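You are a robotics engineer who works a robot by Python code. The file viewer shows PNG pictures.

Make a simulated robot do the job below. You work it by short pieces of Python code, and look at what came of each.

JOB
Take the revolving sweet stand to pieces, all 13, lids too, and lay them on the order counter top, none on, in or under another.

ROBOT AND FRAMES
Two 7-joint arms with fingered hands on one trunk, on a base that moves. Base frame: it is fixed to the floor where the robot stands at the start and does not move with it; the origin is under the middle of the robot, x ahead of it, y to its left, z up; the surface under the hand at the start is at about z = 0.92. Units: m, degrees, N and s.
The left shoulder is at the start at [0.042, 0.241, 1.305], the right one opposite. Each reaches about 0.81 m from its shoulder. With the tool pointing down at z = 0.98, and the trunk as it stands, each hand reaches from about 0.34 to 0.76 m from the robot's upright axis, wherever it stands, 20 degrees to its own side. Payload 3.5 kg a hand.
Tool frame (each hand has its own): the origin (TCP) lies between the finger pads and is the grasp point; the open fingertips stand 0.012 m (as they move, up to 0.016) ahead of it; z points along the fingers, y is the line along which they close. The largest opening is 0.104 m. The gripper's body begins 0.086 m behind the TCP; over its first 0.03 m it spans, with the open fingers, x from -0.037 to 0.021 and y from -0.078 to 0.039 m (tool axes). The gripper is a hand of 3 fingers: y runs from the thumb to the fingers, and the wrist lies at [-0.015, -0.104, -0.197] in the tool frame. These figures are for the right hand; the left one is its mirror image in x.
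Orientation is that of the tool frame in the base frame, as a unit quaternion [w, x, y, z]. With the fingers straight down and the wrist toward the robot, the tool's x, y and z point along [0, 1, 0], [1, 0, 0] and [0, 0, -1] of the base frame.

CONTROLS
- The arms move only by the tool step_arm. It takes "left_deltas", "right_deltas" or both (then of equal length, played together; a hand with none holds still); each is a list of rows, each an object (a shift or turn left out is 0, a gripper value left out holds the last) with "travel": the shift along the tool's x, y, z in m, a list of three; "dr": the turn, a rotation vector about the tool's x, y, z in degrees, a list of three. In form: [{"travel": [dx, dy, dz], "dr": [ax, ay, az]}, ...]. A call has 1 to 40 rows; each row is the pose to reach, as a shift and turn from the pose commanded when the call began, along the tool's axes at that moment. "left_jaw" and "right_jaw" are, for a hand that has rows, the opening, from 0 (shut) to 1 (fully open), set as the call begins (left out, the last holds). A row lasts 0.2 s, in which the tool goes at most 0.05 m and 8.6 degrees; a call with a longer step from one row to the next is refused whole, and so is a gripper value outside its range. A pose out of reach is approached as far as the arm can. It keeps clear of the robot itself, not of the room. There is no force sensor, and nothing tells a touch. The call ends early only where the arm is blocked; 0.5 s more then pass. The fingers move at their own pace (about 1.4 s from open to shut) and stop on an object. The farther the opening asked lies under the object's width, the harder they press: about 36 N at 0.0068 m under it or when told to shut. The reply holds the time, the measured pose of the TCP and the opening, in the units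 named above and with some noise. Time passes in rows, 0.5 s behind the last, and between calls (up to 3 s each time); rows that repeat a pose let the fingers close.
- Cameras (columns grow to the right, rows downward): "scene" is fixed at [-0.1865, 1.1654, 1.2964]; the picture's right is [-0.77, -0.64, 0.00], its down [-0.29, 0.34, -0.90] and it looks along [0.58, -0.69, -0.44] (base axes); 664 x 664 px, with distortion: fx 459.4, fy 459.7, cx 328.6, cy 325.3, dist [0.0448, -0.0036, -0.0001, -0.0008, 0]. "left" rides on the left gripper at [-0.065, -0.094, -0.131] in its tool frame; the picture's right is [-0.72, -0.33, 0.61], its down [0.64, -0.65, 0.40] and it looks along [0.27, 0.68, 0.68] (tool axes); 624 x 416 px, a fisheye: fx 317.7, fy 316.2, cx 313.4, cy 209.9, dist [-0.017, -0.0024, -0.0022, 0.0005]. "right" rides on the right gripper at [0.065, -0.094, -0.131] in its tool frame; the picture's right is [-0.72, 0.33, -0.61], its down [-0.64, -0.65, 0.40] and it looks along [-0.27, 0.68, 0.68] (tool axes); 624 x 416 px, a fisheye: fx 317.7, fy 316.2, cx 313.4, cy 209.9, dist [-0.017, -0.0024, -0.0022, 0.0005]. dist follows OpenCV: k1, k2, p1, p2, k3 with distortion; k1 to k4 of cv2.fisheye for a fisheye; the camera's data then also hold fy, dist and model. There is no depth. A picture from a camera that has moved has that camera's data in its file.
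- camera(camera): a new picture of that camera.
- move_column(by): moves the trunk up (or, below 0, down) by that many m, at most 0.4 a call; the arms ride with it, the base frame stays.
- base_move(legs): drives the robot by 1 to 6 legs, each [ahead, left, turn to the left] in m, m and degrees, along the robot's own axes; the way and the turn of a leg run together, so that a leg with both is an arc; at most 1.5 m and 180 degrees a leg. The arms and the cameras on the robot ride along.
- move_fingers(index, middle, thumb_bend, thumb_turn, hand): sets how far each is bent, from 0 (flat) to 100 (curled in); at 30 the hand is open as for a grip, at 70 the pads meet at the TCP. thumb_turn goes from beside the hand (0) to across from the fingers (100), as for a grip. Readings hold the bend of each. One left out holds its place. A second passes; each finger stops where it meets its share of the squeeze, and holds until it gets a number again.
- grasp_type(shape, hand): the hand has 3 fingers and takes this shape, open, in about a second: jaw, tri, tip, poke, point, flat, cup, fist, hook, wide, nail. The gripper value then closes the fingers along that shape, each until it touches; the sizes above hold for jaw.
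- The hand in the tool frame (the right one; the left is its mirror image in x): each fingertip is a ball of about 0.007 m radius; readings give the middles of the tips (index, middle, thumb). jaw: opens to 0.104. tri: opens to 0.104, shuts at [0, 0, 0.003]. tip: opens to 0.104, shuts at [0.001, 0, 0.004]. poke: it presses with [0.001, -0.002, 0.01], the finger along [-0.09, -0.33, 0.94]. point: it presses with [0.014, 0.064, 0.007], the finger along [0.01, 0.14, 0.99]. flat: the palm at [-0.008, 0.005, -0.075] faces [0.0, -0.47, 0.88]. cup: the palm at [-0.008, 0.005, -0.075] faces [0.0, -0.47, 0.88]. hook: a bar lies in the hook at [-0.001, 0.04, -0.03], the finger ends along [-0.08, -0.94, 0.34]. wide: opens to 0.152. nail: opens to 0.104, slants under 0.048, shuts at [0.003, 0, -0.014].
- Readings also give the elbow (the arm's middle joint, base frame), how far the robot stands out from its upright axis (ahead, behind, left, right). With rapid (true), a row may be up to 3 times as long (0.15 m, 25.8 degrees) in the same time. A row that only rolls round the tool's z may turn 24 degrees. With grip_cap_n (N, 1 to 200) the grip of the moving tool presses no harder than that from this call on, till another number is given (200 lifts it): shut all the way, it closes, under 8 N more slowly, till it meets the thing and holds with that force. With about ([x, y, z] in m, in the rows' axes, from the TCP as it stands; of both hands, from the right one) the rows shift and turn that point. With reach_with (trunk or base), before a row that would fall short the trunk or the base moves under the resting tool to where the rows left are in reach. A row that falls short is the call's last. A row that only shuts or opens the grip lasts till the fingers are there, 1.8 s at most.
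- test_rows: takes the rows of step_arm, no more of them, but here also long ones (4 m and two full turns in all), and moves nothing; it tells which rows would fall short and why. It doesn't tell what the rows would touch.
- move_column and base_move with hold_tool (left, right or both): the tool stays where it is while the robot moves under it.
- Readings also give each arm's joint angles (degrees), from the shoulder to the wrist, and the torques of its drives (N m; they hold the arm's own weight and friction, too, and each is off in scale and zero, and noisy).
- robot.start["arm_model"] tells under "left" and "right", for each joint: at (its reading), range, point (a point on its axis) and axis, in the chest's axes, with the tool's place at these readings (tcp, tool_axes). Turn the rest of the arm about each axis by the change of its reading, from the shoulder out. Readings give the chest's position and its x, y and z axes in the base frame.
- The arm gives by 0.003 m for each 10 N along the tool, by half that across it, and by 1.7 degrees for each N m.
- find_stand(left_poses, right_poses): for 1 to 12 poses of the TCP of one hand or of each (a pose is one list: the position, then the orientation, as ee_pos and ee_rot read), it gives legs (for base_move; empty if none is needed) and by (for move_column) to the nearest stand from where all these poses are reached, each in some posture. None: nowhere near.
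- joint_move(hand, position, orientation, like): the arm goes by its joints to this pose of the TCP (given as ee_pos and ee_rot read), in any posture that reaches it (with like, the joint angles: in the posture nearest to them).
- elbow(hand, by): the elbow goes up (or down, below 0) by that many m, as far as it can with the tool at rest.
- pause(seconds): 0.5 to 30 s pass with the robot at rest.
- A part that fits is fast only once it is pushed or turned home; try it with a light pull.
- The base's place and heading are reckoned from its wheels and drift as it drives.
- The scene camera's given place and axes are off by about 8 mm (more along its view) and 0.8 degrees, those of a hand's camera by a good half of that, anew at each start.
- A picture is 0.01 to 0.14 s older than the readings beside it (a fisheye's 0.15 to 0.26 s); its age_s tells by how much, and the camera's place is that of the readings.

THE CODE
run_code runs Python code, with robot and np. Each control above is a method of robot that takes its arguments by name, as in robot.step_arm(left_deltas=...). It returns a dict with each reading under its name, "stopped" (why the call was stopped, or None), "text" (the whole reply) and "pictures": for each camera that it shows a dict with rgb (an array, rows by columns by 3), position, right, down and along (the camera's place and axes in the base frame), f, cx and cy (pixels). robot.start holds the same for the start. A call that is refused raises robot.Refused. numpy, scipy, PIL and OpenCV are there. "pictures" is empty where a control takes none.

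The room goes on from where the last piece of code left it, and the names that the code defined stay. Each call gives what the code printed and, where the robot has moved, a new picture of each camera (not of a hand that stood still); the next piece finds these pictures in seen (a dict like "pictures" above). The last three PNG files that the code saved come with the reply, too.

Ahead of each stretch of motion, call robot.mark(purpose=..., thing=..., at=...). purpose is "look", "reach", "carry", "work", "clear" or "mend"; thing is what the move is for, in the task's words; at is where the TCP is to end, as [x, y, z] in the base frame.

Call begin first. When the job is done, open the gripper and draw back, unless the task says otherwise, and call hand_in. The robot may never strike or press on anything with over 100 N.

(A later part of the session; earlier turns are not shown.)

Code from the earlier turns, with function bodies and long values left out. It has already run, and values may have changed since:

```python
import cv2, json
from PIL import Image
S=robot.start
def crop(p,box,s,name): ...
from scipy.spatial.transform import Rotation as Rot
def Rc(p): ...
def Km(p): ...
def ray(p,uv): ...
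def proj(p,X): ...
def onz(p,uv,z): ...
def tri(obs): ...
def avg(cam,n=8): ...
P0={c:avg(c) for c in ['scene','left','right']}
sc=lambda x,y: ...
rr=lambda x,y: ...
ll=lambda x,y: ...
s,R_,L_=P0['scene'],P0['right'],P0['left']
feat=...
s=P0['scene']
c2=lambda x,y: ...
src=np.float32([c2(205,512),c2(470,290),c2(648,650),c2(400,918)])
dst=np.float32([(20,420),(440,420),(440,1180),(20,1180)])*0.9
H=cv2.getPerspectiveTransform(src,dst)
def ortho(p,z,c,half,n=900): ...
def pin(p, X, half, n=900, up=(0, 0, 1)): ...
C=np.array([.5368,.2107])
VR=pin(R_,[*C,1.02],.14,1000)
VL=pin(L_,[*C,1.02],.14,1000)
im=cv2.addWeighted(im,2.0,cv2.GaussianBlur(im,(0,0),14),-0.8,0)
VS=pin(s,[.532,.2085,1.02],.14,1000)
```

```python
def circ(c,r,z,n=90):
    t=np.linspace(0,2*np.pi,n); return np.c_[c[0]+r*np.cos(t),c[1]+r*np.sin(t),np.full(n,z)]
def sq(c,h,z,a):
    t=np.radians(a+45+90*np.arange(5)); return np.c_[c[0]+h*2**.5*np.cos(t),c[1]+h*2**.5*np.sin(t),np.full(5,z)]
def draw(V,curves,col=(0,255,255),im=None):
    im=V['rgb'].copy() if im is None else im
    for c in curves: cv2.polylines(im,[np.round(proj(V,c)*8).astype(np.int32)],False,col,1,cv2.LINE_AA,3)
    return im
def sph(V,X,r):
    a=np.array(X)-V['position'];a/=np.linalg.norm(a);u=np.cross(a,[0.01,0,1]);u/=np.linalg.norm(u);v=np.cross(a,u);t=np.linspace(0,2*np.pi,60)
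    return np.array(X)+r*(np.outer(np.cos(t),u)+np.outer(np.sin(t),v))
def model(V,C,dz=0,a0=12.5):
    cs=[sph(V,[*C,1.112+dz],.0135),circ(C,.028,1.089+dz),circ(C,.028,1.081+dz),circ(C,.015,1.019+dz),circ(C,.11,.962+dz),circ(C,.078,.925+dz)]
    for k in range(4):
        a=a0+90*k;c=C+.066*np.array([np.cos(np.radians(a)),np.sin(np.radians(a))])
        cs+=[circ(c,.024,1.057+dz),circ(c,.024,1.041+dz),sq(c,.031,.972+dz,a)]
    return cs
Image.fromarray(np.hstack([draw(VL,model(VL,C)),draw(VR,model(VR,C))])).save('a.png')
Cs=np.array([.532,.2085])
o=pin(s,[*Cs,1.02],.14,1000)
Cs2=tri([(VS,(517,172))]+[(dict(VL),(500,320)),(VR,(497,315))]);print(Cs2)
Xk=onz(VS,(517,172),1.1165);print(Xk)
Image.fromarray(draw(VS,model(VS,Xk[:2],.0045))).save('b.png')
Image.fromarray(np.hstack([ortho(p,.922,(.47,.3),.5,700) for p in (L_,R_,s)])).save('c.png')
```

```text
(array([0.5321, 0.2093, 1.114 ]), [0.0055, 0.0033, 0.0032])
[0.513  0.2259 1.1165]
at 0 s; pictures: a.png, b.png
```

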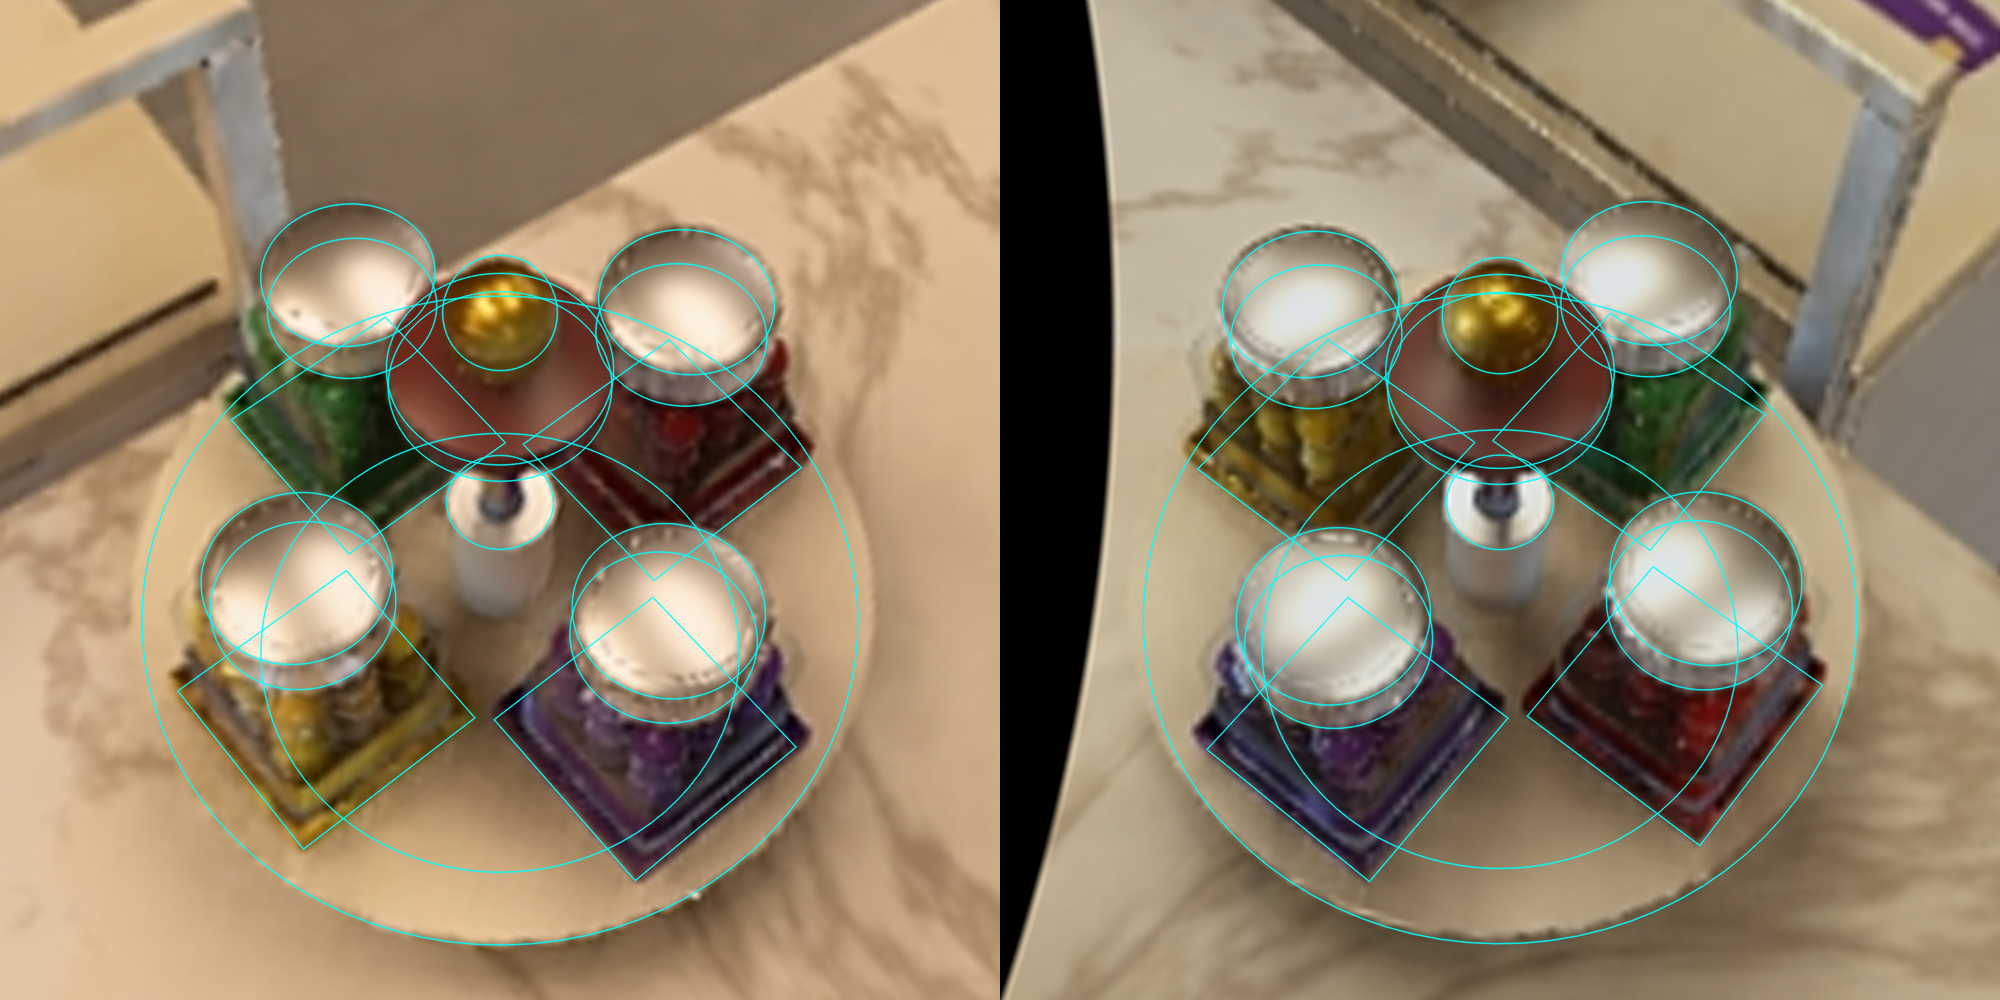

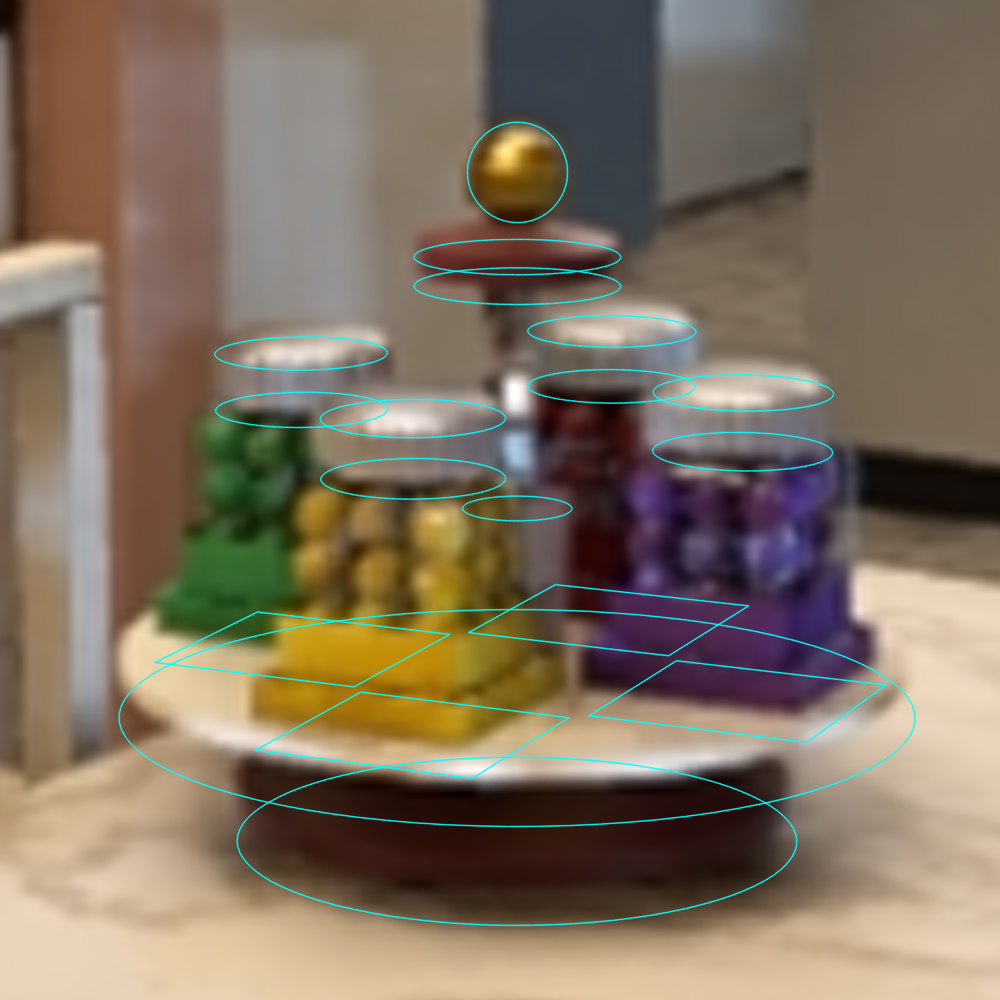

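View /workdir/runs/start0/c.png

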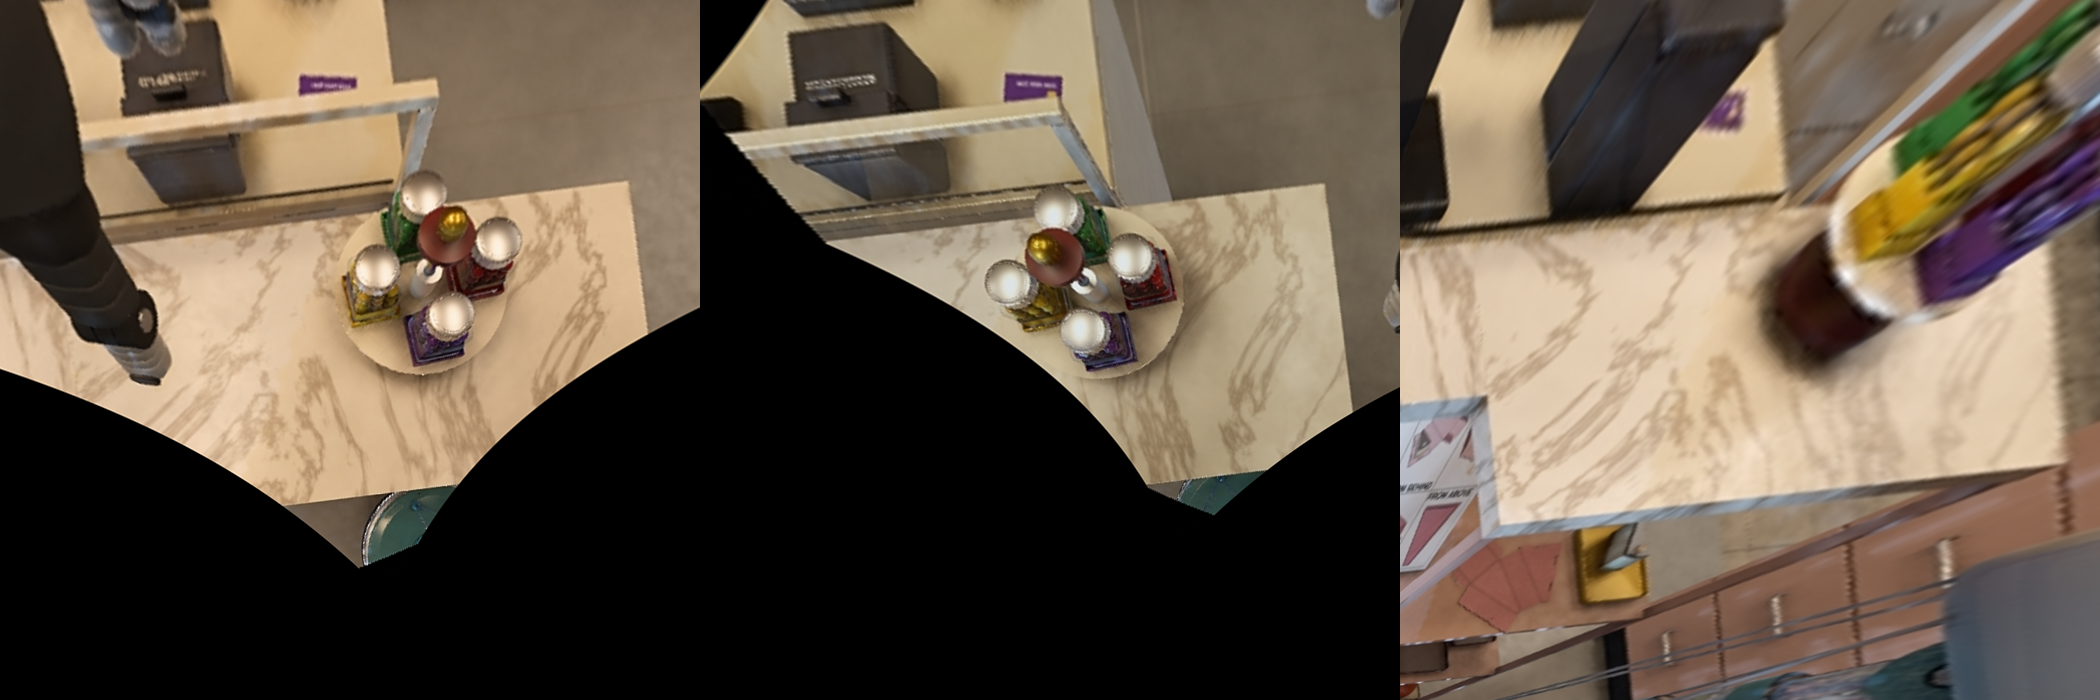

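```python
from scipy.optimize import least_squares
CAL={k:np.zeros(6) for k in ['left','right','scene']}; ZT=0.922
def cor(p,cam=None,x=None):
    cam=cam or p['cam']; x=CAL[cam] if x is None else x
    raw=p.get('raw',p); R0=Rc(raw); u,_,vt=np.linalg.svd(R0); R0=u@vt
    R=R0@Rot.from_rotvec(x[3:]).as_matrix()
    q=dict(p); q.update(position=np.array(raw['position'])+R0@x[:3],right=R[:,0],down=R[:,1],along=R[:,2],raw=raw,cam=cam); return q
VIEWS=[cor(P0[c],c) for c in ['left','right','scene']]
def rays(p,uv):
    uv=np.array(uv,float).reshape(-1,1,2)
    n=(cv2.fisheye.undistortPoints if p['model']=='fisheye' else cv2.undistortPoints)(uv,Km(p),np.array(p['dist'],float)).reshape(-1,2)
    d=np.c_[n,np.ones(len(n))]; return d/np.linalg.norm(d,axis=1,keepdims=True)
RES=.001; OX0,OY0,ONX,ONY=.72,.70,500,850
GX,GY=np.meshgrid(OX0-RES*np.arange(ONX),OY0-RES*np.arange(ONY),indexing='ij')
def oview(p):
    p=cor(p);uv=proj(p,np.c_[GX.ravel(),GY.ravel(),np.full(GX.size,ZT)]).astype(np.float32).reshape(ONX,ONY,2)
    im=cv2.remap(p['rgb'],uv[...,0],uv[...,1],cv2.INTER_CUBIC); h,w=p['rgb'].shape[:2]
    ok=(uv[...,0]>3)&(uv[...,0]<w-4)&(uv[...,1]>3)&(uv[...,1]<h-4)
    g=np.log(im.astype(np.float32).mean(2)+5)
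    ok&=(im.astype(float).mean(2)>95)&(im[...,0].astype(int)>im[...,2])
    ok&=(GX<.685-.11*GY-.005)&(GX>.285-.11*GY+.005)&(GY>-.11)&(GY<.64)
    for c,r in OCC:
        for z in np.linspace(ZT,c[2],6):
            o=p['position'];k=(o[2]-ZT)/max(o[2]-z,.02);cc=o[:2]+(np.array(c[:2])-o[:2])*k
            ok&=np.hypot(GX-cc[0],GY-cc[1])>r*k
    hp=cv2.GaussianBlur(g,(0,0),1.5)-cv2.GaussianBlur(g,(0,0),9)
    return im,hp,ok,p
OCC=[((.535,.21,.98),.118),((.535,.21,1.06),.095),((.535,.21,1.13),.03)]
def match(i,j,sr=20,h=28,th=.75,cache={}):
    A=OV[i];B=OV[j];out=[]
    for r in range(h+sr,ONX-h-sr,24):
        for c in range(h+sr,ONY-h-sr,24):
            if not A[2][r-h:r+h+1,c-h:c+h+1].all() or not B[2][r-h:r+h+1,c-h:c+h+1].all(): continue
            t=A[1][r-h:r+h+1,c-h:c+h+1]
            if t.std()<.012: continue
            m=cv2.matchTemplate(B[1][r-h-sr:r+h+sr+1,c-h-sr:c+h+sr+1],t,cv2.TM_CCOEFF_NORMED)
            a,b=np.unravel_index(m.argmax(),m.shape)
            if m[a,b]<th or min(a,b)<1 or max(a,b)>2*sr-1: continue
            Hh=-np.array([[m[a+1,b]+m[a-1,b]-2*m[a,b],(m[a+1,b+1]+m[a-1,b-1]-m[a+1,b-1]-m[a-1,b+1])/4],[0,m[a,b+1]+m[a,b-1]-2*m[a,b]]]);Hh[1,0]=Hh[0,1]
            if np.linalg.eigvalsh(Hh)[0]<.008: continue
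            d=np.linalg.solve(Hh,[(m[a+1,b]-m[a-1,b])/2,(m[a,b+1]-m[a,b-1])/2])
            Xa=[OX0-RES*r,OY0-RES*c,ZT];Xb=[OX0-RES*(r+a-sr+d[0]),OY0-RES*(c+b-sr+d[1]),ZT]
            out.append((proj(A[3],Xa)[0],proj(B[3],Xb)[0]))
    if not out: return None
    o=np.array(out); return (i,j,rays(VIEWS[i],o[:,0]),rays(VIEWS[j],o[:,1]))
OV=[oview(v) for v in VIEWS]
M=[m for m in [match(0,1),match(0,2,30,th=.65),match(1,2,30,th=.65)] if m]
print([(m[0],m[1],len(m[2])) for m in M])
def back(V,p,uv): o,d=ray(V,uv); return proj(p,o+d)[0]
FE=[[(2,a),(1,b),(0,c)] for k,(a,b,c) in feat.items() if k in('knob','yel','pur','red','grn')]
FE+=[[(1,(246,257)),(0,(541.3,73.3))]]
TIPS=[]
def solve(verbose=True):
    global ZT
    n=len(VIEWS);cams=['left','right','scene']
    FR=[[(i,rays(VIEWS[i],uv)[0]) for i,uv in f] for f in FE]
    def res(x,det=False):
        cal={c:x[6*k:6*k+6] for k,c in enumerate(cams)};z=x[18];O=[];Rm=[];out=[];dets=[]
        for k,v in enumerate(VIEWS):
            q=cor(v,x=cal[v['cam']]+x[19+6*k:25+6*k]);O.append(q['position']);Rm.append(Rc(q))
            out+=[x[19+6*k:22+6*k]/(.0005 if v['cam']!='scene' else 1e-5),x[22+6*k:25+6*k]/(.002 if v['cam']!='scene' else 1e-5)]
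        for c in cams: out+=[cal[c][:3]/(.008 if c=='scene' else .004),cal[c][3:]/np.radians(.7 if c=='scene' else .4)]
        out.append([(z-.92)/.008])
        for i,j,a,b in M:
            da=a@Rm[i].T;db=b@Rm[j].T
            e=(O[i]+da*((z-O[i][2])/da[:,2:]))-(O[j]+db*((z-O[j][2])/db[:,2:]))
            sg=.0025 if 'scene' in (VIEWS[i]['cam'],VIEWS[j]['cam']) else .001
            out.append(e[:,:2].ravel()/sg/max(1,len(a)/15)**.5);dets.append((i,j,len(a),round(1000*float(np.median(np.linalg.norm(e,axis=1))),2)))
        for f in FR:
            A=np.zeros((3,3));b=np.zeros(3);L=[]
            for i,d in f:
                d=Rm[i]@d;w=1/(.0015 if VIEWS[i]['cam']=='scene' else .0008);Mx=np.eye(3)-np.outer(d,d);A+=Mx*w*w;b+=Mx@O[i]*w*w;L.append((Mx*w,O[i]))
            X=np.linalg.solve(A,b);out+=[m@(X-o) for m,o in L];dets.append((X,[round(float(np.linalg.norm(m@(X-o))),1) for m,o in L]))
        for i,X,uv,sg in TIPS:
            d=Rm[i]@rays(VIEWS[i],uv)[0];e=(np.eye(3)-np.outer(d,d))@(X-O[i]);out.append(e/sg);dets.append(('tip',e))
        return dets if det else np.concatenate(out)
    x0=np.r_[np.concatenate([CAL[c] for c in cams]),ZT,np.zeros(6*n)]
    r=least_squares(res,x0,loss='soft_l1',f_scale=2,x_scale=.003)
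    for k,c in enumerate(cams): CAL[c]=r.x[6*k:6*k+6]
    ZT=r.x[18]; sd=np.sqrt(np.diag(np.linalg.inv(r.jac.T@r.jac)))
    if verbose:
        for k,c in enumerate(cams): print(c,CAL[c][:3]*1000,np.degrees(CAL[c][3:]),'sd',sd[6*k:6*k+3]*1000)
        print('ZT',ZT,sd[18])
        for d in res(r.x,True): print(d)
solve()
OV=[oview(v) for v in VIEWS]
M=[m for m in [match(0,1,8),match(0,2,10,th=.65),match(1,2,10,th=.65)] if m]
solve()
def qR(q): return Rot.from_quat([q[1],q[2],q[3],q[0]]).as_matrix()
ims=[]
for h,v in (('left',VIEWS[0]),('right',VIEWS[1])):
    T=np.array(S[h+'_ee_pos'])+np.array(S[h+'_fingertips'])@qR(S[h+'_ee_rot']).T
    for X in (T[:2].mean(0),T[2]):
        V=pin(v,X,.03,450);ims.append(draw(V,[sph(V,t,.007) for t in T]))
Image.fromarray(np.hstack(ims)).save('tips.png')
```

```text
[(0, 1, 32), (0, 2, 80), (1, 2, 12)]
left [ 1.2805 -1.7812  2.0952] [-0.0335 -0.0667  0.3508] sd [2.9057 2.9462 2.9199]
right [-1.031   0.4201 -1.4953] [ 0.0635  0.21   -0.1482] sd [3.2846 3.0437 2.9581]
scene [-0.0727  0.4102 -3.3894] [-0.134  -0.3018 -0.6074] sd [5.6486 4.9339 6.6545]
ZT 0.9240343581205175 0.004149238061114277
(0, 1, 32, 0.36)
(0, 2, 80, 0.44)
(1, 2, 12, 0.44)
(array([0.5366, 0.2109, 1.1112]), [0.0, 0.4, 0.4])
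(array([0.5224, 0.2753, 1.0556]), [0.5, 0.1, 0.3])
(array([0.4716, 0.1965, 1.0563]), [0.3, 0.3, 0.4])
(array([0.5503, 0.1457, 1.0565]), [0.6, 0.3, 0.5])
(array([0.6001, 0.2254, 1.0559]), [0.6, 0.4, 0.7])
(array([ 0.707 , -0.0955,  0.9204]), [0.8, 0.8])
left [ 1.1982 -1.496   2.3073] [-0.036  -0.058   0.3458] sd [2.9567 2.9447 2.9786]
right [-0.7832  0.6187 -1.5595] [ 0.0904  0.1579 -0.1341] sd [3.2875 3.1369 2.9709]
scene [-0.4228 -0.0337 -3.303 ] [-0.1643 -0.2851 -0.6261] sd [5.6104 4.7893 6.6182]
ZT 0.9239770195434706 0.004169405540454956
(0, 1, 29, 0.33)
(0, 2, 85, 0.42)
(1, 2, 12, 0.49)
(array([0.5365, 0.2112, 1.111 ]), [0.0, 0.4, 0.4])
(array([0.5222, 0.2757, 1.0556]), [0.5, 0.2, 0.4])
(array([0.4715, 0.1968, 1.0562]), [0.4, 0.2, 0.4])
(array([0.5502, 0.146 , 1.0563]), [0.6, 0.3, 0.5])
(array([0.6   , 0.2257, 1.0558]), [0.6, 0.3, 0.6])
(array([ 0.7068, -0.0951,  0.9205]), [0.8, 0.8])
at 0 s; pictures: tips.png
```

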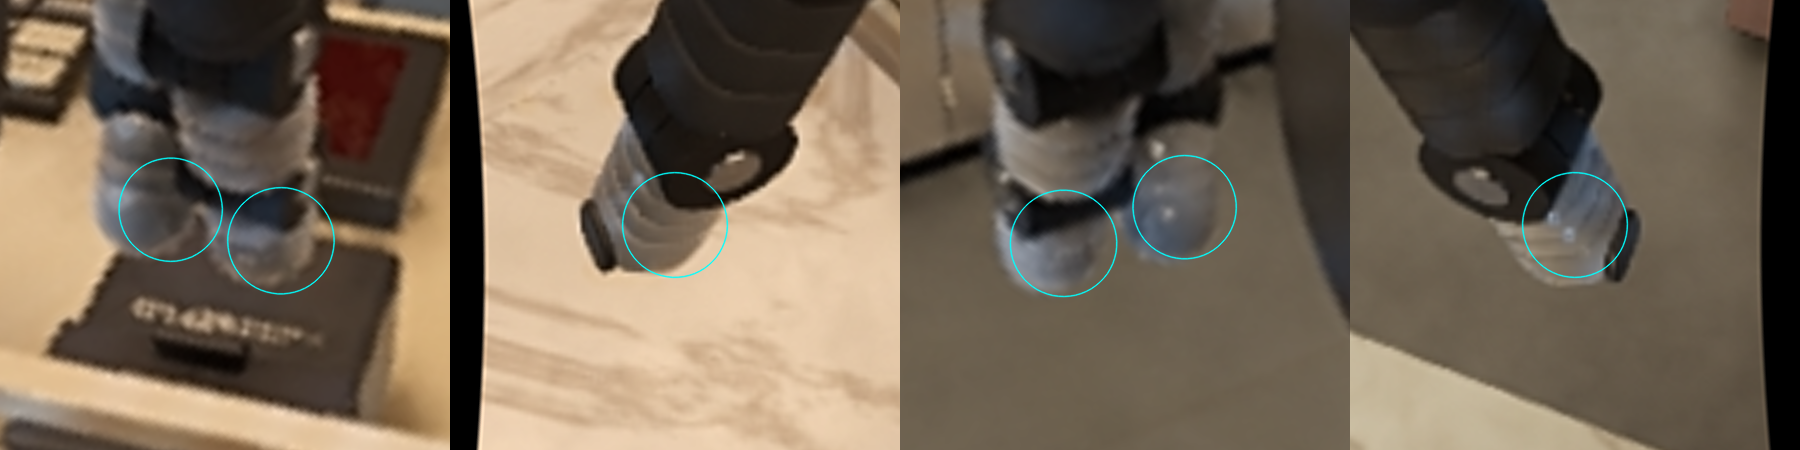

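```python
TIPS=[]
for h,i,obs in (('left',0,[(265,238),(152,205)]),('right',1,[(157,240),(275,210)])):
    v=VIEWS[i];Rt=qR(S[h+'_ee_rot']);pe=np.array(S[h+'_ee_pos'])
    T=pe+np.array(S[h+'_fingertips'])@Rt.T
    V=pin(v,T[:2].mean(0),.03,450)
    print(h,Rt.T@(np.array(v['position'])-pe))
    for k in range(2): TIPS.append((i,T[k],back(V,v,obs[k]),.0012))
solve()
def model(V,C,zk=1.111,a0=12.5,jars=True):
    z=zk-1.111
    cs=[sph(V,[*C,zk],.013),circ(C,.0275,1.0915+z),circ(C,.0275,1.084+z),circ(C,.015,1.021+z),circ(C,.11,.972+z),circ(C,.078,ZT+.004),circ(C,.078,.955+z)]
    for k in range(4):
        a=a0+90*k;c=C+.066*np.array([np.cos(np.radians(a)),np.sin(np.radians(a))])
        cs+=[circ(c,.024,1.056+z),circ(c,.024,1.041+z),sq(c,.031,.981+z,a),sq(c,.026,.998+z,a)]
    return cs
Xk=tri([(cor(VIEWS[i]),uv) for i,uv in FE[0]])[0];print(Xk);C=Xk[:2]
ims=[]
for v in VIEWS:
    V=pin(cor(v),[*C,1.02],.13,900);ims.append(draw(V,model(V,C,Xk[2])))
Image.fromarray(ims[2]).save('m1.png');Image.fromarray(np.hstack(ims[:2])).save('m2.png')
print('guard',tri([(cor(VIEWS[0]),(425,118)),(cor(VIEWS[1]),(145,101)),(cor(VIEWS[2]),(309,188))]))
for uv in [(488,239),(338,355),(254,327),(168,372),(86,336)]: print(uv,onz(cor(VIEWS[2]),uv,ZT))
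```

```text
left [-0.0643 -0.0945 -0.1326]
right [ 0.0638 -0.094  -0.1338]
left [ 1.5345 -1.6448  2.075 ] [-0.0179 -0.0426  0.3426] sd [1.2381 1.2007 2.6811]
right [-0.3029  1.1785 -1.6708] [ 0.0823  0.1826 -0.1298] sd [1.4747 1.3396 2.6105]
scene [-0.3487  0.1465 -3.4834] [-0.1641 -0.2686 -0.6204] sd [5.1956 4.3262 5.726 ]
ZT 0.9236529405409073 0.0037709406510720005
(0, 1, 29, 0.33)
(0, 2, 85, 0.42)
(1, 2, 12, 0.49)
(array([0.5364, 0.2105, 1.1108]), [0.0, 0.4, 0.4])
(array([0.5222, 0.275 , 1.0553]), [0.5, 0.2, 0.4])
(array([0.4714, 0.1961, 1.0559]), [0.4, 0.2, 0.4])
(array([0.5502, 0.1452, 1.0561]), [0.6, 0.3, 0.5])
(array([0.6   , 0.225 , 1.0556]), [0.6, 0.3, 0.6])
(array([ 0.7069, -0.0962,  0.9202]), [0.8, 0.8])
('tip', array([0.    , 0.0002, 0.0001]))
('tip', array([-0.    , -0.0002, -0.0001]))
('tip', array([-0.0002,  0.0002, -0.0003]))
('tip', array([ 0.0001, -0.0003,  0.0003]))
[0.5364 0.2105 1.1109]
guard (array([0.7012, 0.2153, 1.0713]), [0.0027, 0.0053, 0.0056])
(488, 239) [ 0.3137 -0.14    0.9237]
(338, 355) [0.2155 0.6681 0.9237]
(254, 327) [0.393  0.6907 0.9237]
(168, 372) [0.3754 0.875  0.9237]
(86, 336) [0.5805 0.9014 0.9237]
at 0 s; pictures: m1.png, m2.png
```

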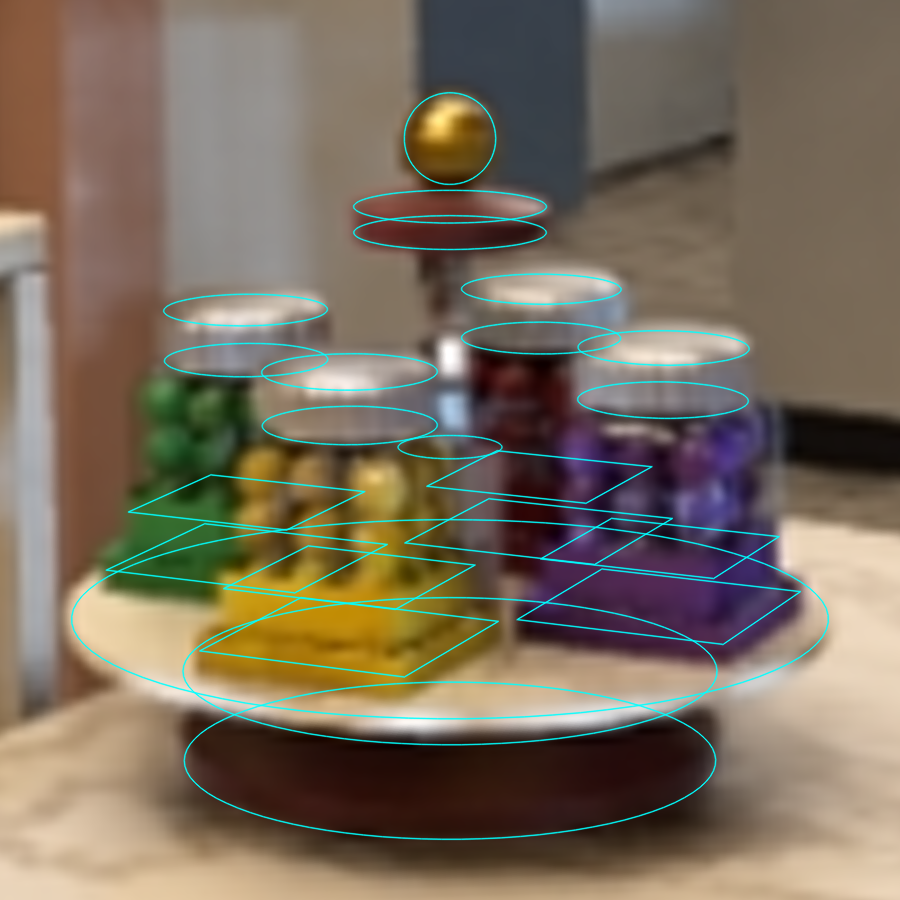

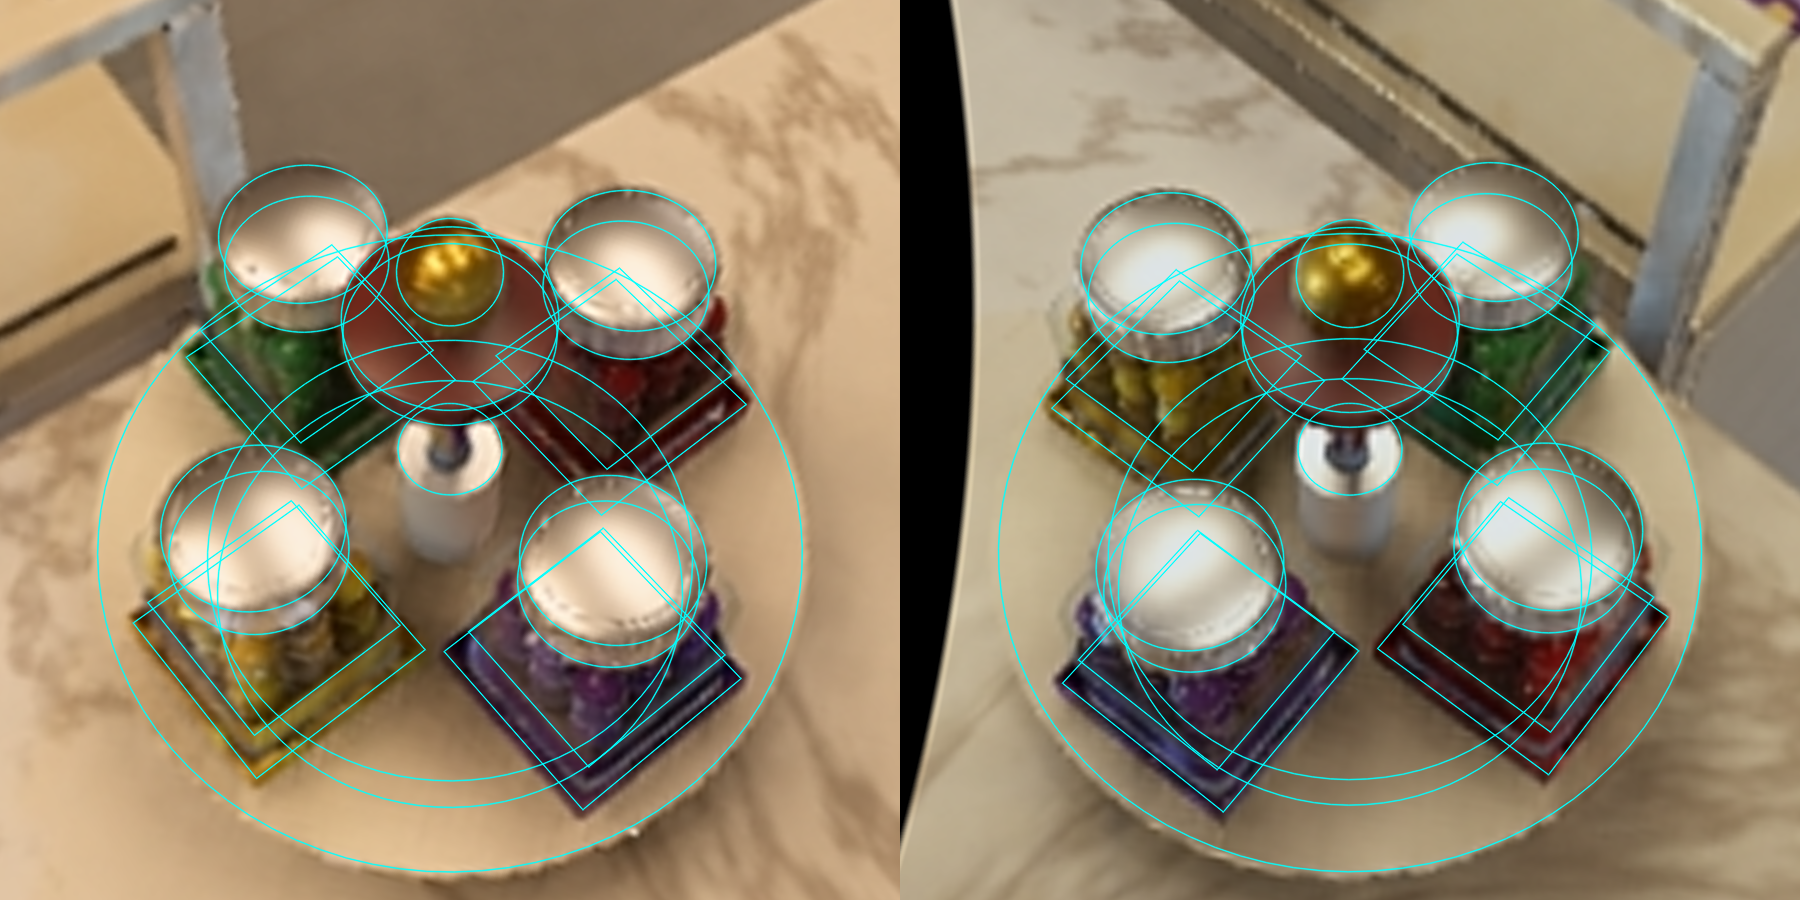

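```python
from scipy.spatial.transform import Slerp
def top(psi,roll=0,pitch=0):
    a=np.radians(psi);y=np.array([np.cos(a),np.sin(a),0]);z=np.array([0,0,-1.])
    return np.array([np.cross(y,z),y,z]).T@Rot.from_euler('YX',[roll,pitch],degrees=True).as_matrix()
def side(h,head,down):
    # fingers point along heading, tilted down, closing line level, camera on top
    a=np.radians(head);d=np.radians(down);z=np.array([np.cos(a)*np.cos(d),np.sin(a)*np.cos(d),-np.sin(d)])
    y=np.array([np.sin(a),-np.cos(a),0])*(1 if h=='right' else -1)
    return np.array([np.cross(y,z),y,z]).T
def Rq(R): q=Rot.from_matrix(R).as_quat(); return [float(q[3]),*map(float,q[:3])]
LAST=S
CMD={h:(np.array(S[h+'_ee_pos']),qR(S[h+'_ee_rot'])) for h in('left','right')}
for h,v in (('left',VIEWS[0]),('right',VIEWS[1])):
    CMD[h]=(CMD[h][0],top(0))
def plan(start,wps,acc=.45):
    # wps: (pos,R,speed per row, blend radius)
    pts=[start]+[(np.array(w[0],float),w[1]) for w in wps];N=60;Pp=[];Rr=[];Vv=[]
    def lerp(a,b,t): return (a[0]+(b[0]-a[0])*t, a[1]@Rot.from_rotvec(t*Rot.from_matrix(a[1].T@b[1]).as_rotvec()).as_matrix())
    def ln(a,b): return max(np.linalg.norm(b[0]-a[0]),Rot.from_matrix(a[1].T@b[1]).magnitude()*.1,1e-9)
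    cur=pts[0]
    for k,w in enumerate(wps):
        a,b=pts[k],pts[k+1];v=w[2] if len(w)>2 else .04;bl=w[3] if len(w)>3 and k+1<len(wps) else 0
        e=lerp(a,b,1-min(.5,bl/ln(a,b))) if bl else b
        for t in np.linspace(0,1,N)[:-1]: q=lerp(cur,e,t);Pp.append(q[0]);Rr.append(q[1]);Vv.append(v)
        cur=e
        if bl:
            c=pts[k+2];f=lerp(b,c,min(.5,bl/ln(b,c)));v2=wps[k+1][2] if len(wps[k+1])>2 else .04
            for t in np.linspace(0,1,N)[:-1]: q=lerp(lerp(e,b,t),lerp(b,f,t),t);Pp.append(q[0]);Rr.append(q[1]);Vv.append(v+(v2-v)*t)
            cur=f
    Pp.append(pts[-1][0]);Rr.append(pts[-1][1]);Pp=np.array(Pp);RR=Rot.from_matrix(np.array(Rr))
    dp=np.linalg.norm(np.diff(Pp,axis=0),axis=1);da=np.degrees((RR[:-1].inv()*RR[1:]).magnitude())
    ds=np.maximum(np.maximum(dp,da*.045/8.0),1e-9);vm=np.minimum(.045,np.array(Vv)*ds/np.maximum(dp,1e-12));vm=np.maximum(vm,1e-4)
    A=.045*acc;v=vm.copy();v[0]=min(v[0],.006);v[-1]=min(v[-1],.005)
    for i in range(1,len(v)): v[i]=min(v[i],(v[i-1]**2+2*A*ds[i])**.5)
    for i in range(len(v)-2,-1,-1): v[i]=min(v[i],(v[i+1]**2+2*A*ds[i])**.5)
    T=np.r_[0,np.cumsum(ds/v)];n=max(1,int(np.ceil(T[-1]-.02)));ts=np.minimum(np.linspace(0,T[-1],n+1)[1:],T[-1])
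    Rs=Slerp(T,RR)(ts).as_matrix()
    return [(np.array([np.interp(t,T,Pp[:,k]) for k in range(3)]),R) for t,R in zip(ts,Rs)]
def rows(st,ps): return [{'travel':[round(float(x),5) for x in st[1].T@(p-st[0])],'dr':[round(float(x),3) for x in Rot.from_matrix(st[1].T@R).as_rotvec(degrees=True)]} for p,R in ps]
def report(r,hs=('left','right')):
    for h in hs:
        p=np.array(r[h+'_ee_pos']);e=np.degrees(Rot.from_matrix(qR(r[h+'_ee_rot'])@CMD[h][1].T).as_rotvec())
        print(h,p,'err mm',np.round((p-CMD[h][0])*1000,1),'deg',np.round(e,1),'w',r[h+'_width'],'q',r[h+'_joint angles'],'tq',r[h+'_joint torques'])
    if r['stopped']: print('STOPPED',r['stopped'])
def go(left=None,right=None,lj=None,rj=None,cap=None,hold=0,ldelay=0,rdelay=0,quiet=False,**kw):
    global LAST
    ps={h:[CMD[h]]*d+(plan(CMD[h],w) if w else [CMD[h]]) for h,w,d in(('left',left,ldelay),('right',right,rdelay)) if w is not None}
    n=max(len(v) for v in ps.values())+hold
    for h in ps: ps[h]+=[ps[h][-1]]*(n-len(ps[h]))
    for k in range(0,n,40):
        a=dict(kw)
        for h in ps: a[h+'_deltas']=rows(CMD[h],ps[h][k:k+40])
        if k==0:
            if lj is not None: a['left_jaw']=float(lj)
            if rj is not None: a['right_jaw']=float(rj)
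            if cap is not None: a['grip_cap_n']=cap
        r=robot.step_arm(**a);LAST=r
        for h in ps: CMD[h]=ps[h][min(n,k+40)-1]
        if r['stopped']: print(r['text']);break
    if not quiet: print('rows',n,'t',r['time']);report(r,list(ps))
    return r
def test(left=None,right=None):
    a={h+'_deltas':rows(CMD[h],[(np.array(w[0],float),w[1]) for w in ws]) for h,ws in(('left',left),('right',right)) if ws}
    r=robot.test_rows(**a);print(r['text']);return r
AM=S['arm_model']
def fk(h,q,rd=None):
    rd=rd or LAST;m=AM[h];R=np.eye(3);t=np.zeros(3);pts=[]
    for i in range(7):
        p=np.array(m['point'][i]);pts.append(R@p+t);ax=np.array(m['axis'][i]);Ri=Rot.from_rotvec(ax/np.linalg.norm(ax)*np.radians(q[i]-m['at'][i])).as_matrix()
        t=R@(p-Ri@p)+t;R=R@Ri
    Cc=np.array(rd['chest axes']).T;c=np.array(rd['chest position'])
    return c+Cc@(R@m['tcp']+t),Cc@R@np.array(m['tool_axes']).T,c+np.array(pts)@Cc.T
def ik(h,p,R,q0,w=2e-5):
    rg=np.array(AM[h]['range']);q0=np.clip(q0,rg[:,0]+.5,rg[:,1]-.5)
    def f(q):
        a,b,_=fk(h,q);return np.r_[a-p,.2*Rot.from_matrix(R.T@b).as_rotvec(),w*(q-q0),1e-4*np.maximum(0,12-np.minimum(q-rg[:,0],rg[:,1]-q))]
    r=least_squares(f,q0,bounds=(rg[:,0],rg[:,1]));return r.x,np.linalg.norm(r.fun[:6])
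print(fk('left',S['left_joint angles'])[0],fk('right',S['right_joint angles'])[0])
test(left=[([*C,1.17],top(-20)),([*C,1.113],top(-20)),([*C,1.113],top(40)),([*C,1.113],top(90)),([*C,1.113],top(0)),([*C,1.113],top(-90))])
test(right=[([.45,-.1,1.1],side('right',80,45)),([.42,.05,.96],side('right',80,25)),([.42,-.05,.96],side('right',80,25)),([.55,-.02,.96],side('right',80,25))])
q=np.array(S['left_joint angles'])
for psi in (0,-20,-50,-80,-110,-50,0,30,60,90):
    q,e=ik('left',np.r_[C,1.113],top(psi),q);print(psi,np.round(q),round(e,4),fk('left',q)[2][3])
```

```text
[0.4167 0.3841 1.3308] [ 0.4881 -0.0315  1.3199]
every row is in reach
left fingertips at the last pose, as now bent (base frame): [[0.531, 0.153, 1.11], [0.548, 0.152, 1.109], [0.537, 0.27, 1.111]]
every row is in reach
right fingertips at the last pose, as now bent (base frame): [[0.608, -0.025, 0.965], [0.608, -0.031, 0.95], [0.492, -0.008, 0.96]]
0 [ 61.  39. -45. 107.  42. -93.  46.] 0.0 [0.262  0.4128 1.1903]
-20 [ 60.  42. -43. 104.  54. -83.  24.] 0.0 [0.2515 0.4268 1.1928]
-50 [ 61.  40. -38.  92.  73. -81. -14.] 0.0 [0.257  0.4212 1.1938]
-80 [ 66.  34. -38.  74.  86. -93. -50.] 0.0 [0.2844 0.3916 1.2067]
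-110 [  79.   26.  -50.   51.   96. -105.  -84.] 0.0 [0.3173 0.3531 1.2509]
-50 [ 60.  40. -37.  92.  72. -82. -14.] 0.0 [0.2574 0.4187 1.1906]
0 [ 56.  34. -37. 107.  36. -98.  40.] 0.0 [0.2615 0.3929 1.1643]
30 [  71.   34.  -59.  104.   36. -108.   78.] 0.0 [0.2897 0.3893 1.2168]
60 [  95.   29.  -91.   92.   59. -109.  118.] 0.0 [0.3187 0.3624 1.3124]
90 [ 107.   17. -112.   74.   85. -106.  141.] 0.0 [0.3318 0.3048 1.3645]
at 0 s; pictures: scene
```

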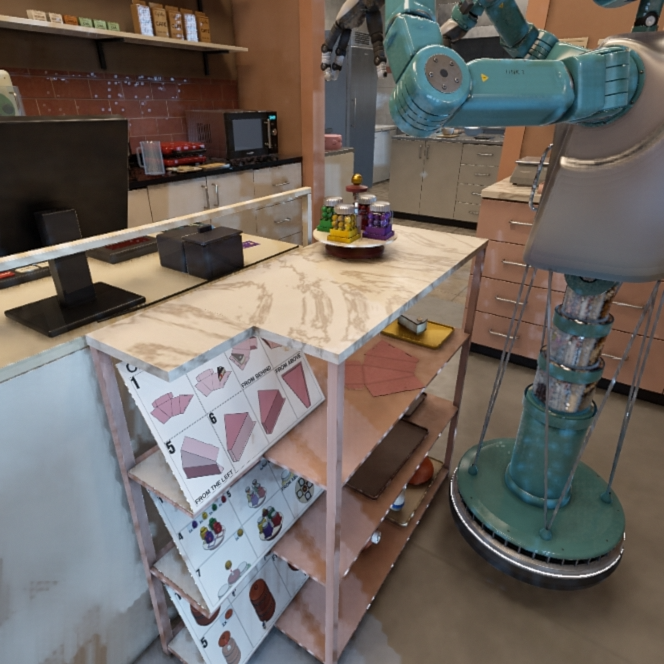

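```python
PSI=-40
def tcp_for(h,c,R,dx=.002):
    return np.array(c,float)-R[:,0]*(dx if h=='left' else -dx)
g=tcp_for('left',[*C,1.114],top(PSI))
robot.mark(purpose='reach',thing='gold knob of the sweet stand',at=[float(x) for x in g])
r=go(left=[(g+[-.01,.015,.11],top(PSI),.04,.05),(g+[0,0,.05],top(PSI),.03)],lj=.5)
print(r['chest position'],r['left_fingertips'])
def snap(cam,n=3):
    return cor(avg(cam,n),cam)
v=snap('left');VIEWS.append(v)
V=pin(v,[*C,1.06],.12,1000);Image.fromarray(draw(V,model(V,C,1.1109))).save('v1.png')
V=pin(v,[*C,1.09],.05,800);Image.fromarray(V['rgb']).save('v2.png')
```

```text
rows 10 t 2.5
left [0.5349 0.2095 1.1642] err mm [-0.2  0.5  0.2] deg [0.2 0.2 0.2] w 0.0512 q [71.6, 44.0, -45.9, 96.5, 74.1, -82.3, 2.5] tq [13.69, 2.52, 5.12, 1.1, 0.05, 0.58, 0.03]
[0.0231, 0.0005, 1.302] [[-0.0061, 0.0321, 0.0039], [0.0109, 0.0337, 0.003], [-0.0008, -0.0331, 0.0028]]
at 2 s; pictures: scene, left, v1.png, v2.png
```

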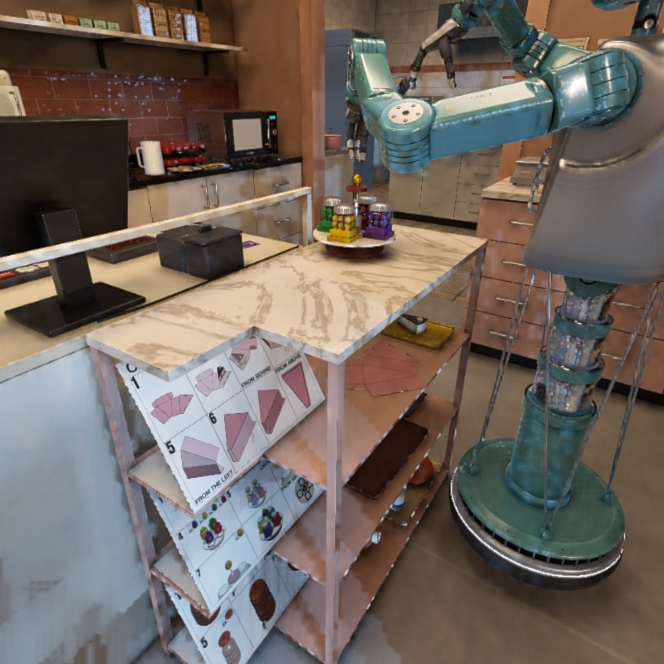

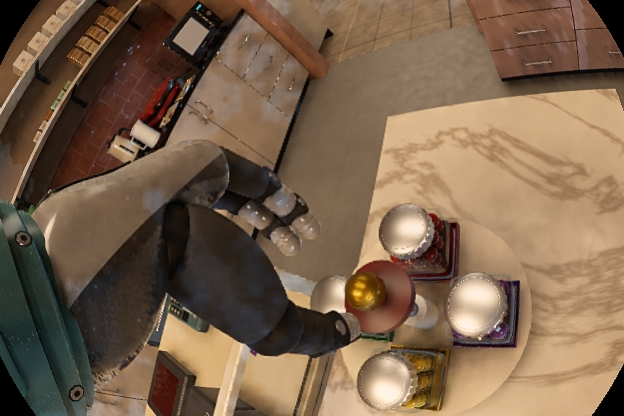

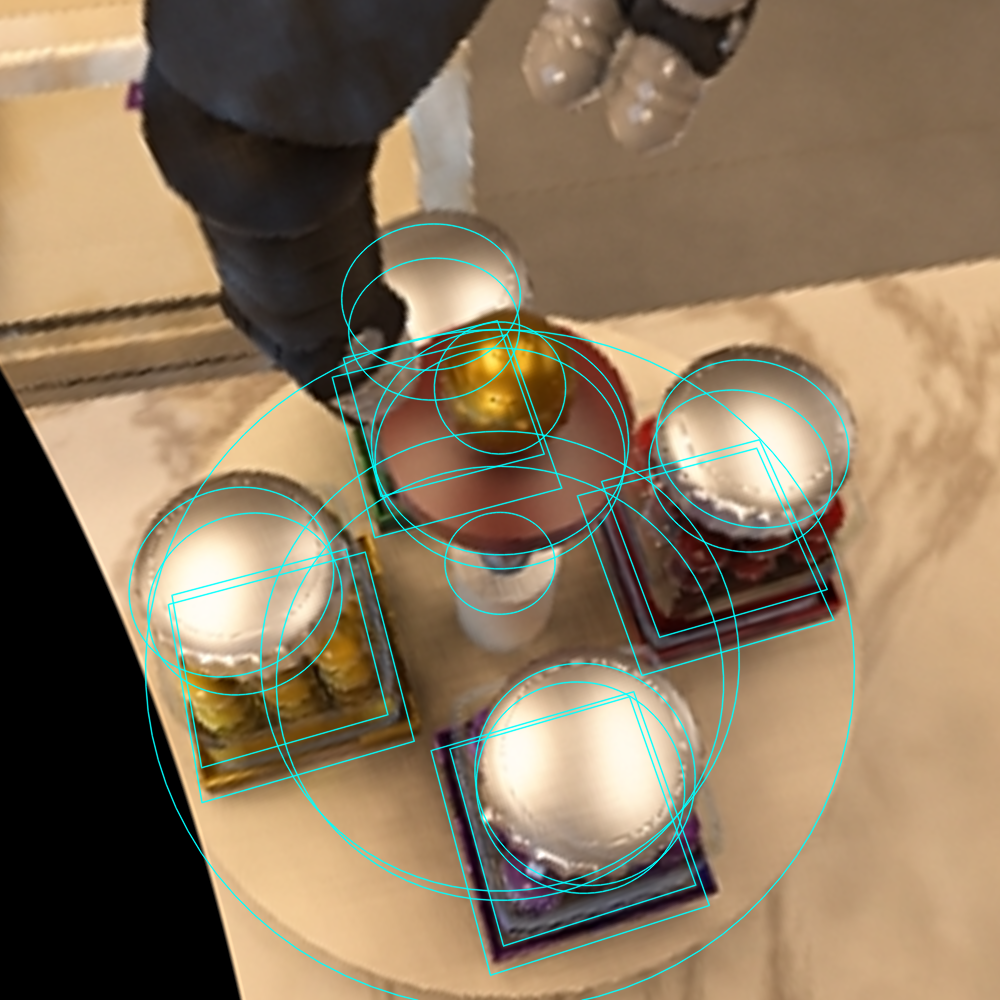

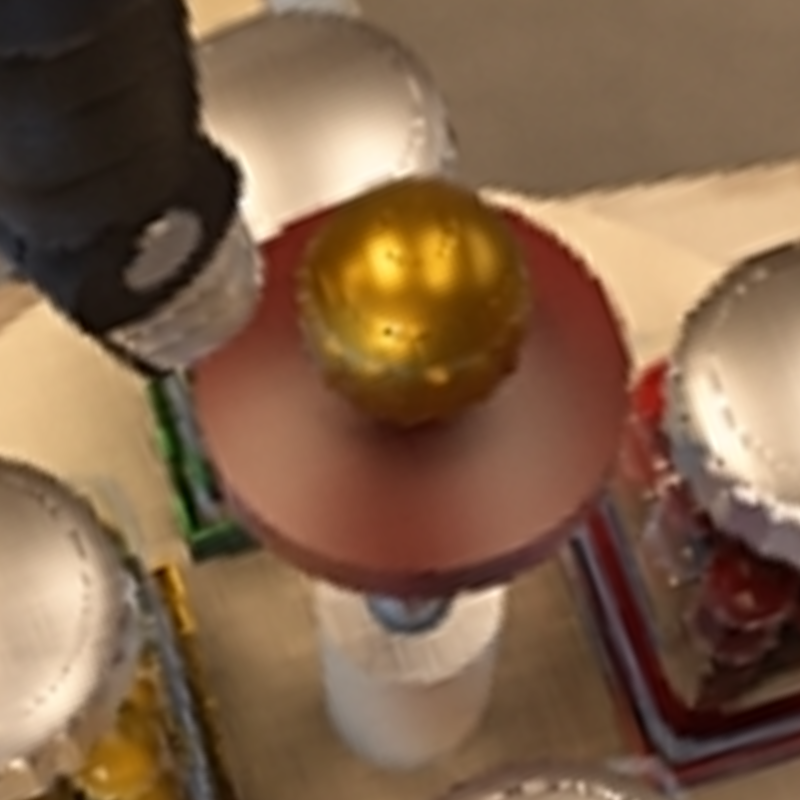

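```python
V1=pin(v,[*C,1.06],.12,1000);V2=V
FE[0].append((3,back(V2,v,(415,290))));FE[1].append((3,back(V1,v,(243,567))));FE[2].append((3,back(V1,v,(590,757))));FE[3].append((3,back(V1,v,(753,432))))
FE[5].append((3,(387.5,116)))
VIEWS[3]=cor(avg('left',8),'left')
VIEWS.append(cor(avg('right',8),'right'))
OV=[oview(x) for x in VIEWS]
M=[m for m in [match(0,1,8),match(0,2,10,th=.65),match(1,2,10,th=.65),match(3,0,12),match(3,1,12),match(3,2,14,th=.65),match(4,1,8),match(4,3,12)] if m]
solve()
Xk=tri([(cor(VIEWS[i]),uv) for i,uv in FE[0]])[0];print(Xk)
```

```text
left [ 2.2741 -1.9302  0.812 ] [-0.1432  0.0272  0.2027] sd [0.8975 1.0757 2.009 ]
right [-0.735   1.123  -0.6818] [ 0.0643  0.4167 -0.2995] sd [1.4155 1.253  2.0741]
scene [ 1.9786  3.3206 -5.2625] [-0.1385 -0.377  -0.7138] sd [5.0241 3.4979 4.9859]
ZT 0.9208164312807896 0.002976564372128526
(0, 1, 29, 0.37)
(0, 2, 86, 0.57)
(1, 2, 11, 0.58)
(3, 0, 28, 0.25)
(3, 1, 36, 0.3)
(3, 2, 7, 0.68)
(4, 1, 72, 0.14)
(4, 3, 44, 0.3)
(array([0.5378, 0.209 , 1.1089]), [0.2, 0.4, 0.4, 0.6])
(array([0.5234, 0.2737, 1.0524]), [0.6, 0.3, 0.1, 0.6])
(array([0.4724, 0.1945, 1.0536]), [0.4, 0.4, 0.5, 0.2])
(array([0.5518, 0.144 , 1.0535]), [0.8, 0.5, 0.5, 1.1])
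(array([0.6018, 0.2239, 1.053 ]), [0.7, 0.5, 0.8])
(array([ 0.7104, -0.0991,  0.918 ]), [1.4, 0.6, 1.1])
('tip', array([0.0001, 0.0005, 0.0003]))
('tip', array([0.    , 0.    , 0.0001]))
('tip', array([-0.0003,  0.0005, -0.0005]))
('tip', array([-0.    , -0.0001, -0.    ]))
[0.5378 0.2088 1.1089]
at 2 s; pictures: none, as the robot has not moved
```

```python
C=np.array([.5377,.2089]);ZK=1.109
g=tcp_for('left',[*C,1.1115],top(PSI))
robot.mark(purpose='reach',thing='gold knob of the sweet stand',at=[float(x) for x in g])
go(left=[(g,top(PSI),.02)])
r=go(left=[],lj=0,cap=20)
print(r['left_fingertips'])
sA=snap('scene');lA=snap('left')
robot.mark(purpose='work',thing='gold knob: light pull',at=[float(x) for x in g+[0,0,.008]])
r=go(left=[(g+[0,0,.008],top(PSI),.003)])
print(r['left_fingertips'])
sB=snap('scene');lB=snap('left')
def pair(a,b,X,half,name,n=700):
    Image.fromarray(np.hstack([pin(a,X,half,n)['rgb'],pin(b,X,half,n)['rgb']])).save(name)
pair(sA,sB,[*C,1.03],.13,'p1.png');pair(lA,lB,[*C,1.09],.06,'p2.png')
```

```text
rows 4 t 3.7
left [0.5361 0.2093 1.1113] err mm [-0.3  1.9 -0.2] deg [0.2 0.2 0.2] w 0.0512 q [65.1, 44.8, -47.1, 97.5, 70.7, -76.3, 1.5] tq [13.41, 3.27, 5.03, 2.11, -0.02, 0.66, 0.1]
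rows 1 t 5.8
left [0.5359 0.2086 1.1121] err mm [-0.5  1.2  0.6] deg [0.2 0.2 0.2] w 0.0214 q [65.0, 44.7, -47.1, 97.6, 70.6, -76.2, 1.6] tq [13.26, 3.02, 4.94, 1.75, -0.13, 0.58, 0.1]
[[-0.0051, 0.0178, 0.0053], [0.0108, 0.0177, 0.0028], [-0.0011, -0.0174, 0.0037]]
rows 3 t 6.7
left [0.5356 0.2078 1.1141] err mm [-0.8  0.4 -5.4] deg [0.1 0.7 0.2] w 0.0186 q [65.5, 44.6, -47.1, 97.4, 70.9, -76.9, 1.6] tq [21.61, 3.99, 10.25, 3.01, -0.36, 2.01, 0.11]
[[-0.006, 0.0171, 0.0041], [0.0112, 0.0168, 0.0035], [-0.0011, -0.0174, 0.0037]]
at 7 s; pictures: scene, left, p1.png, p2.png
```

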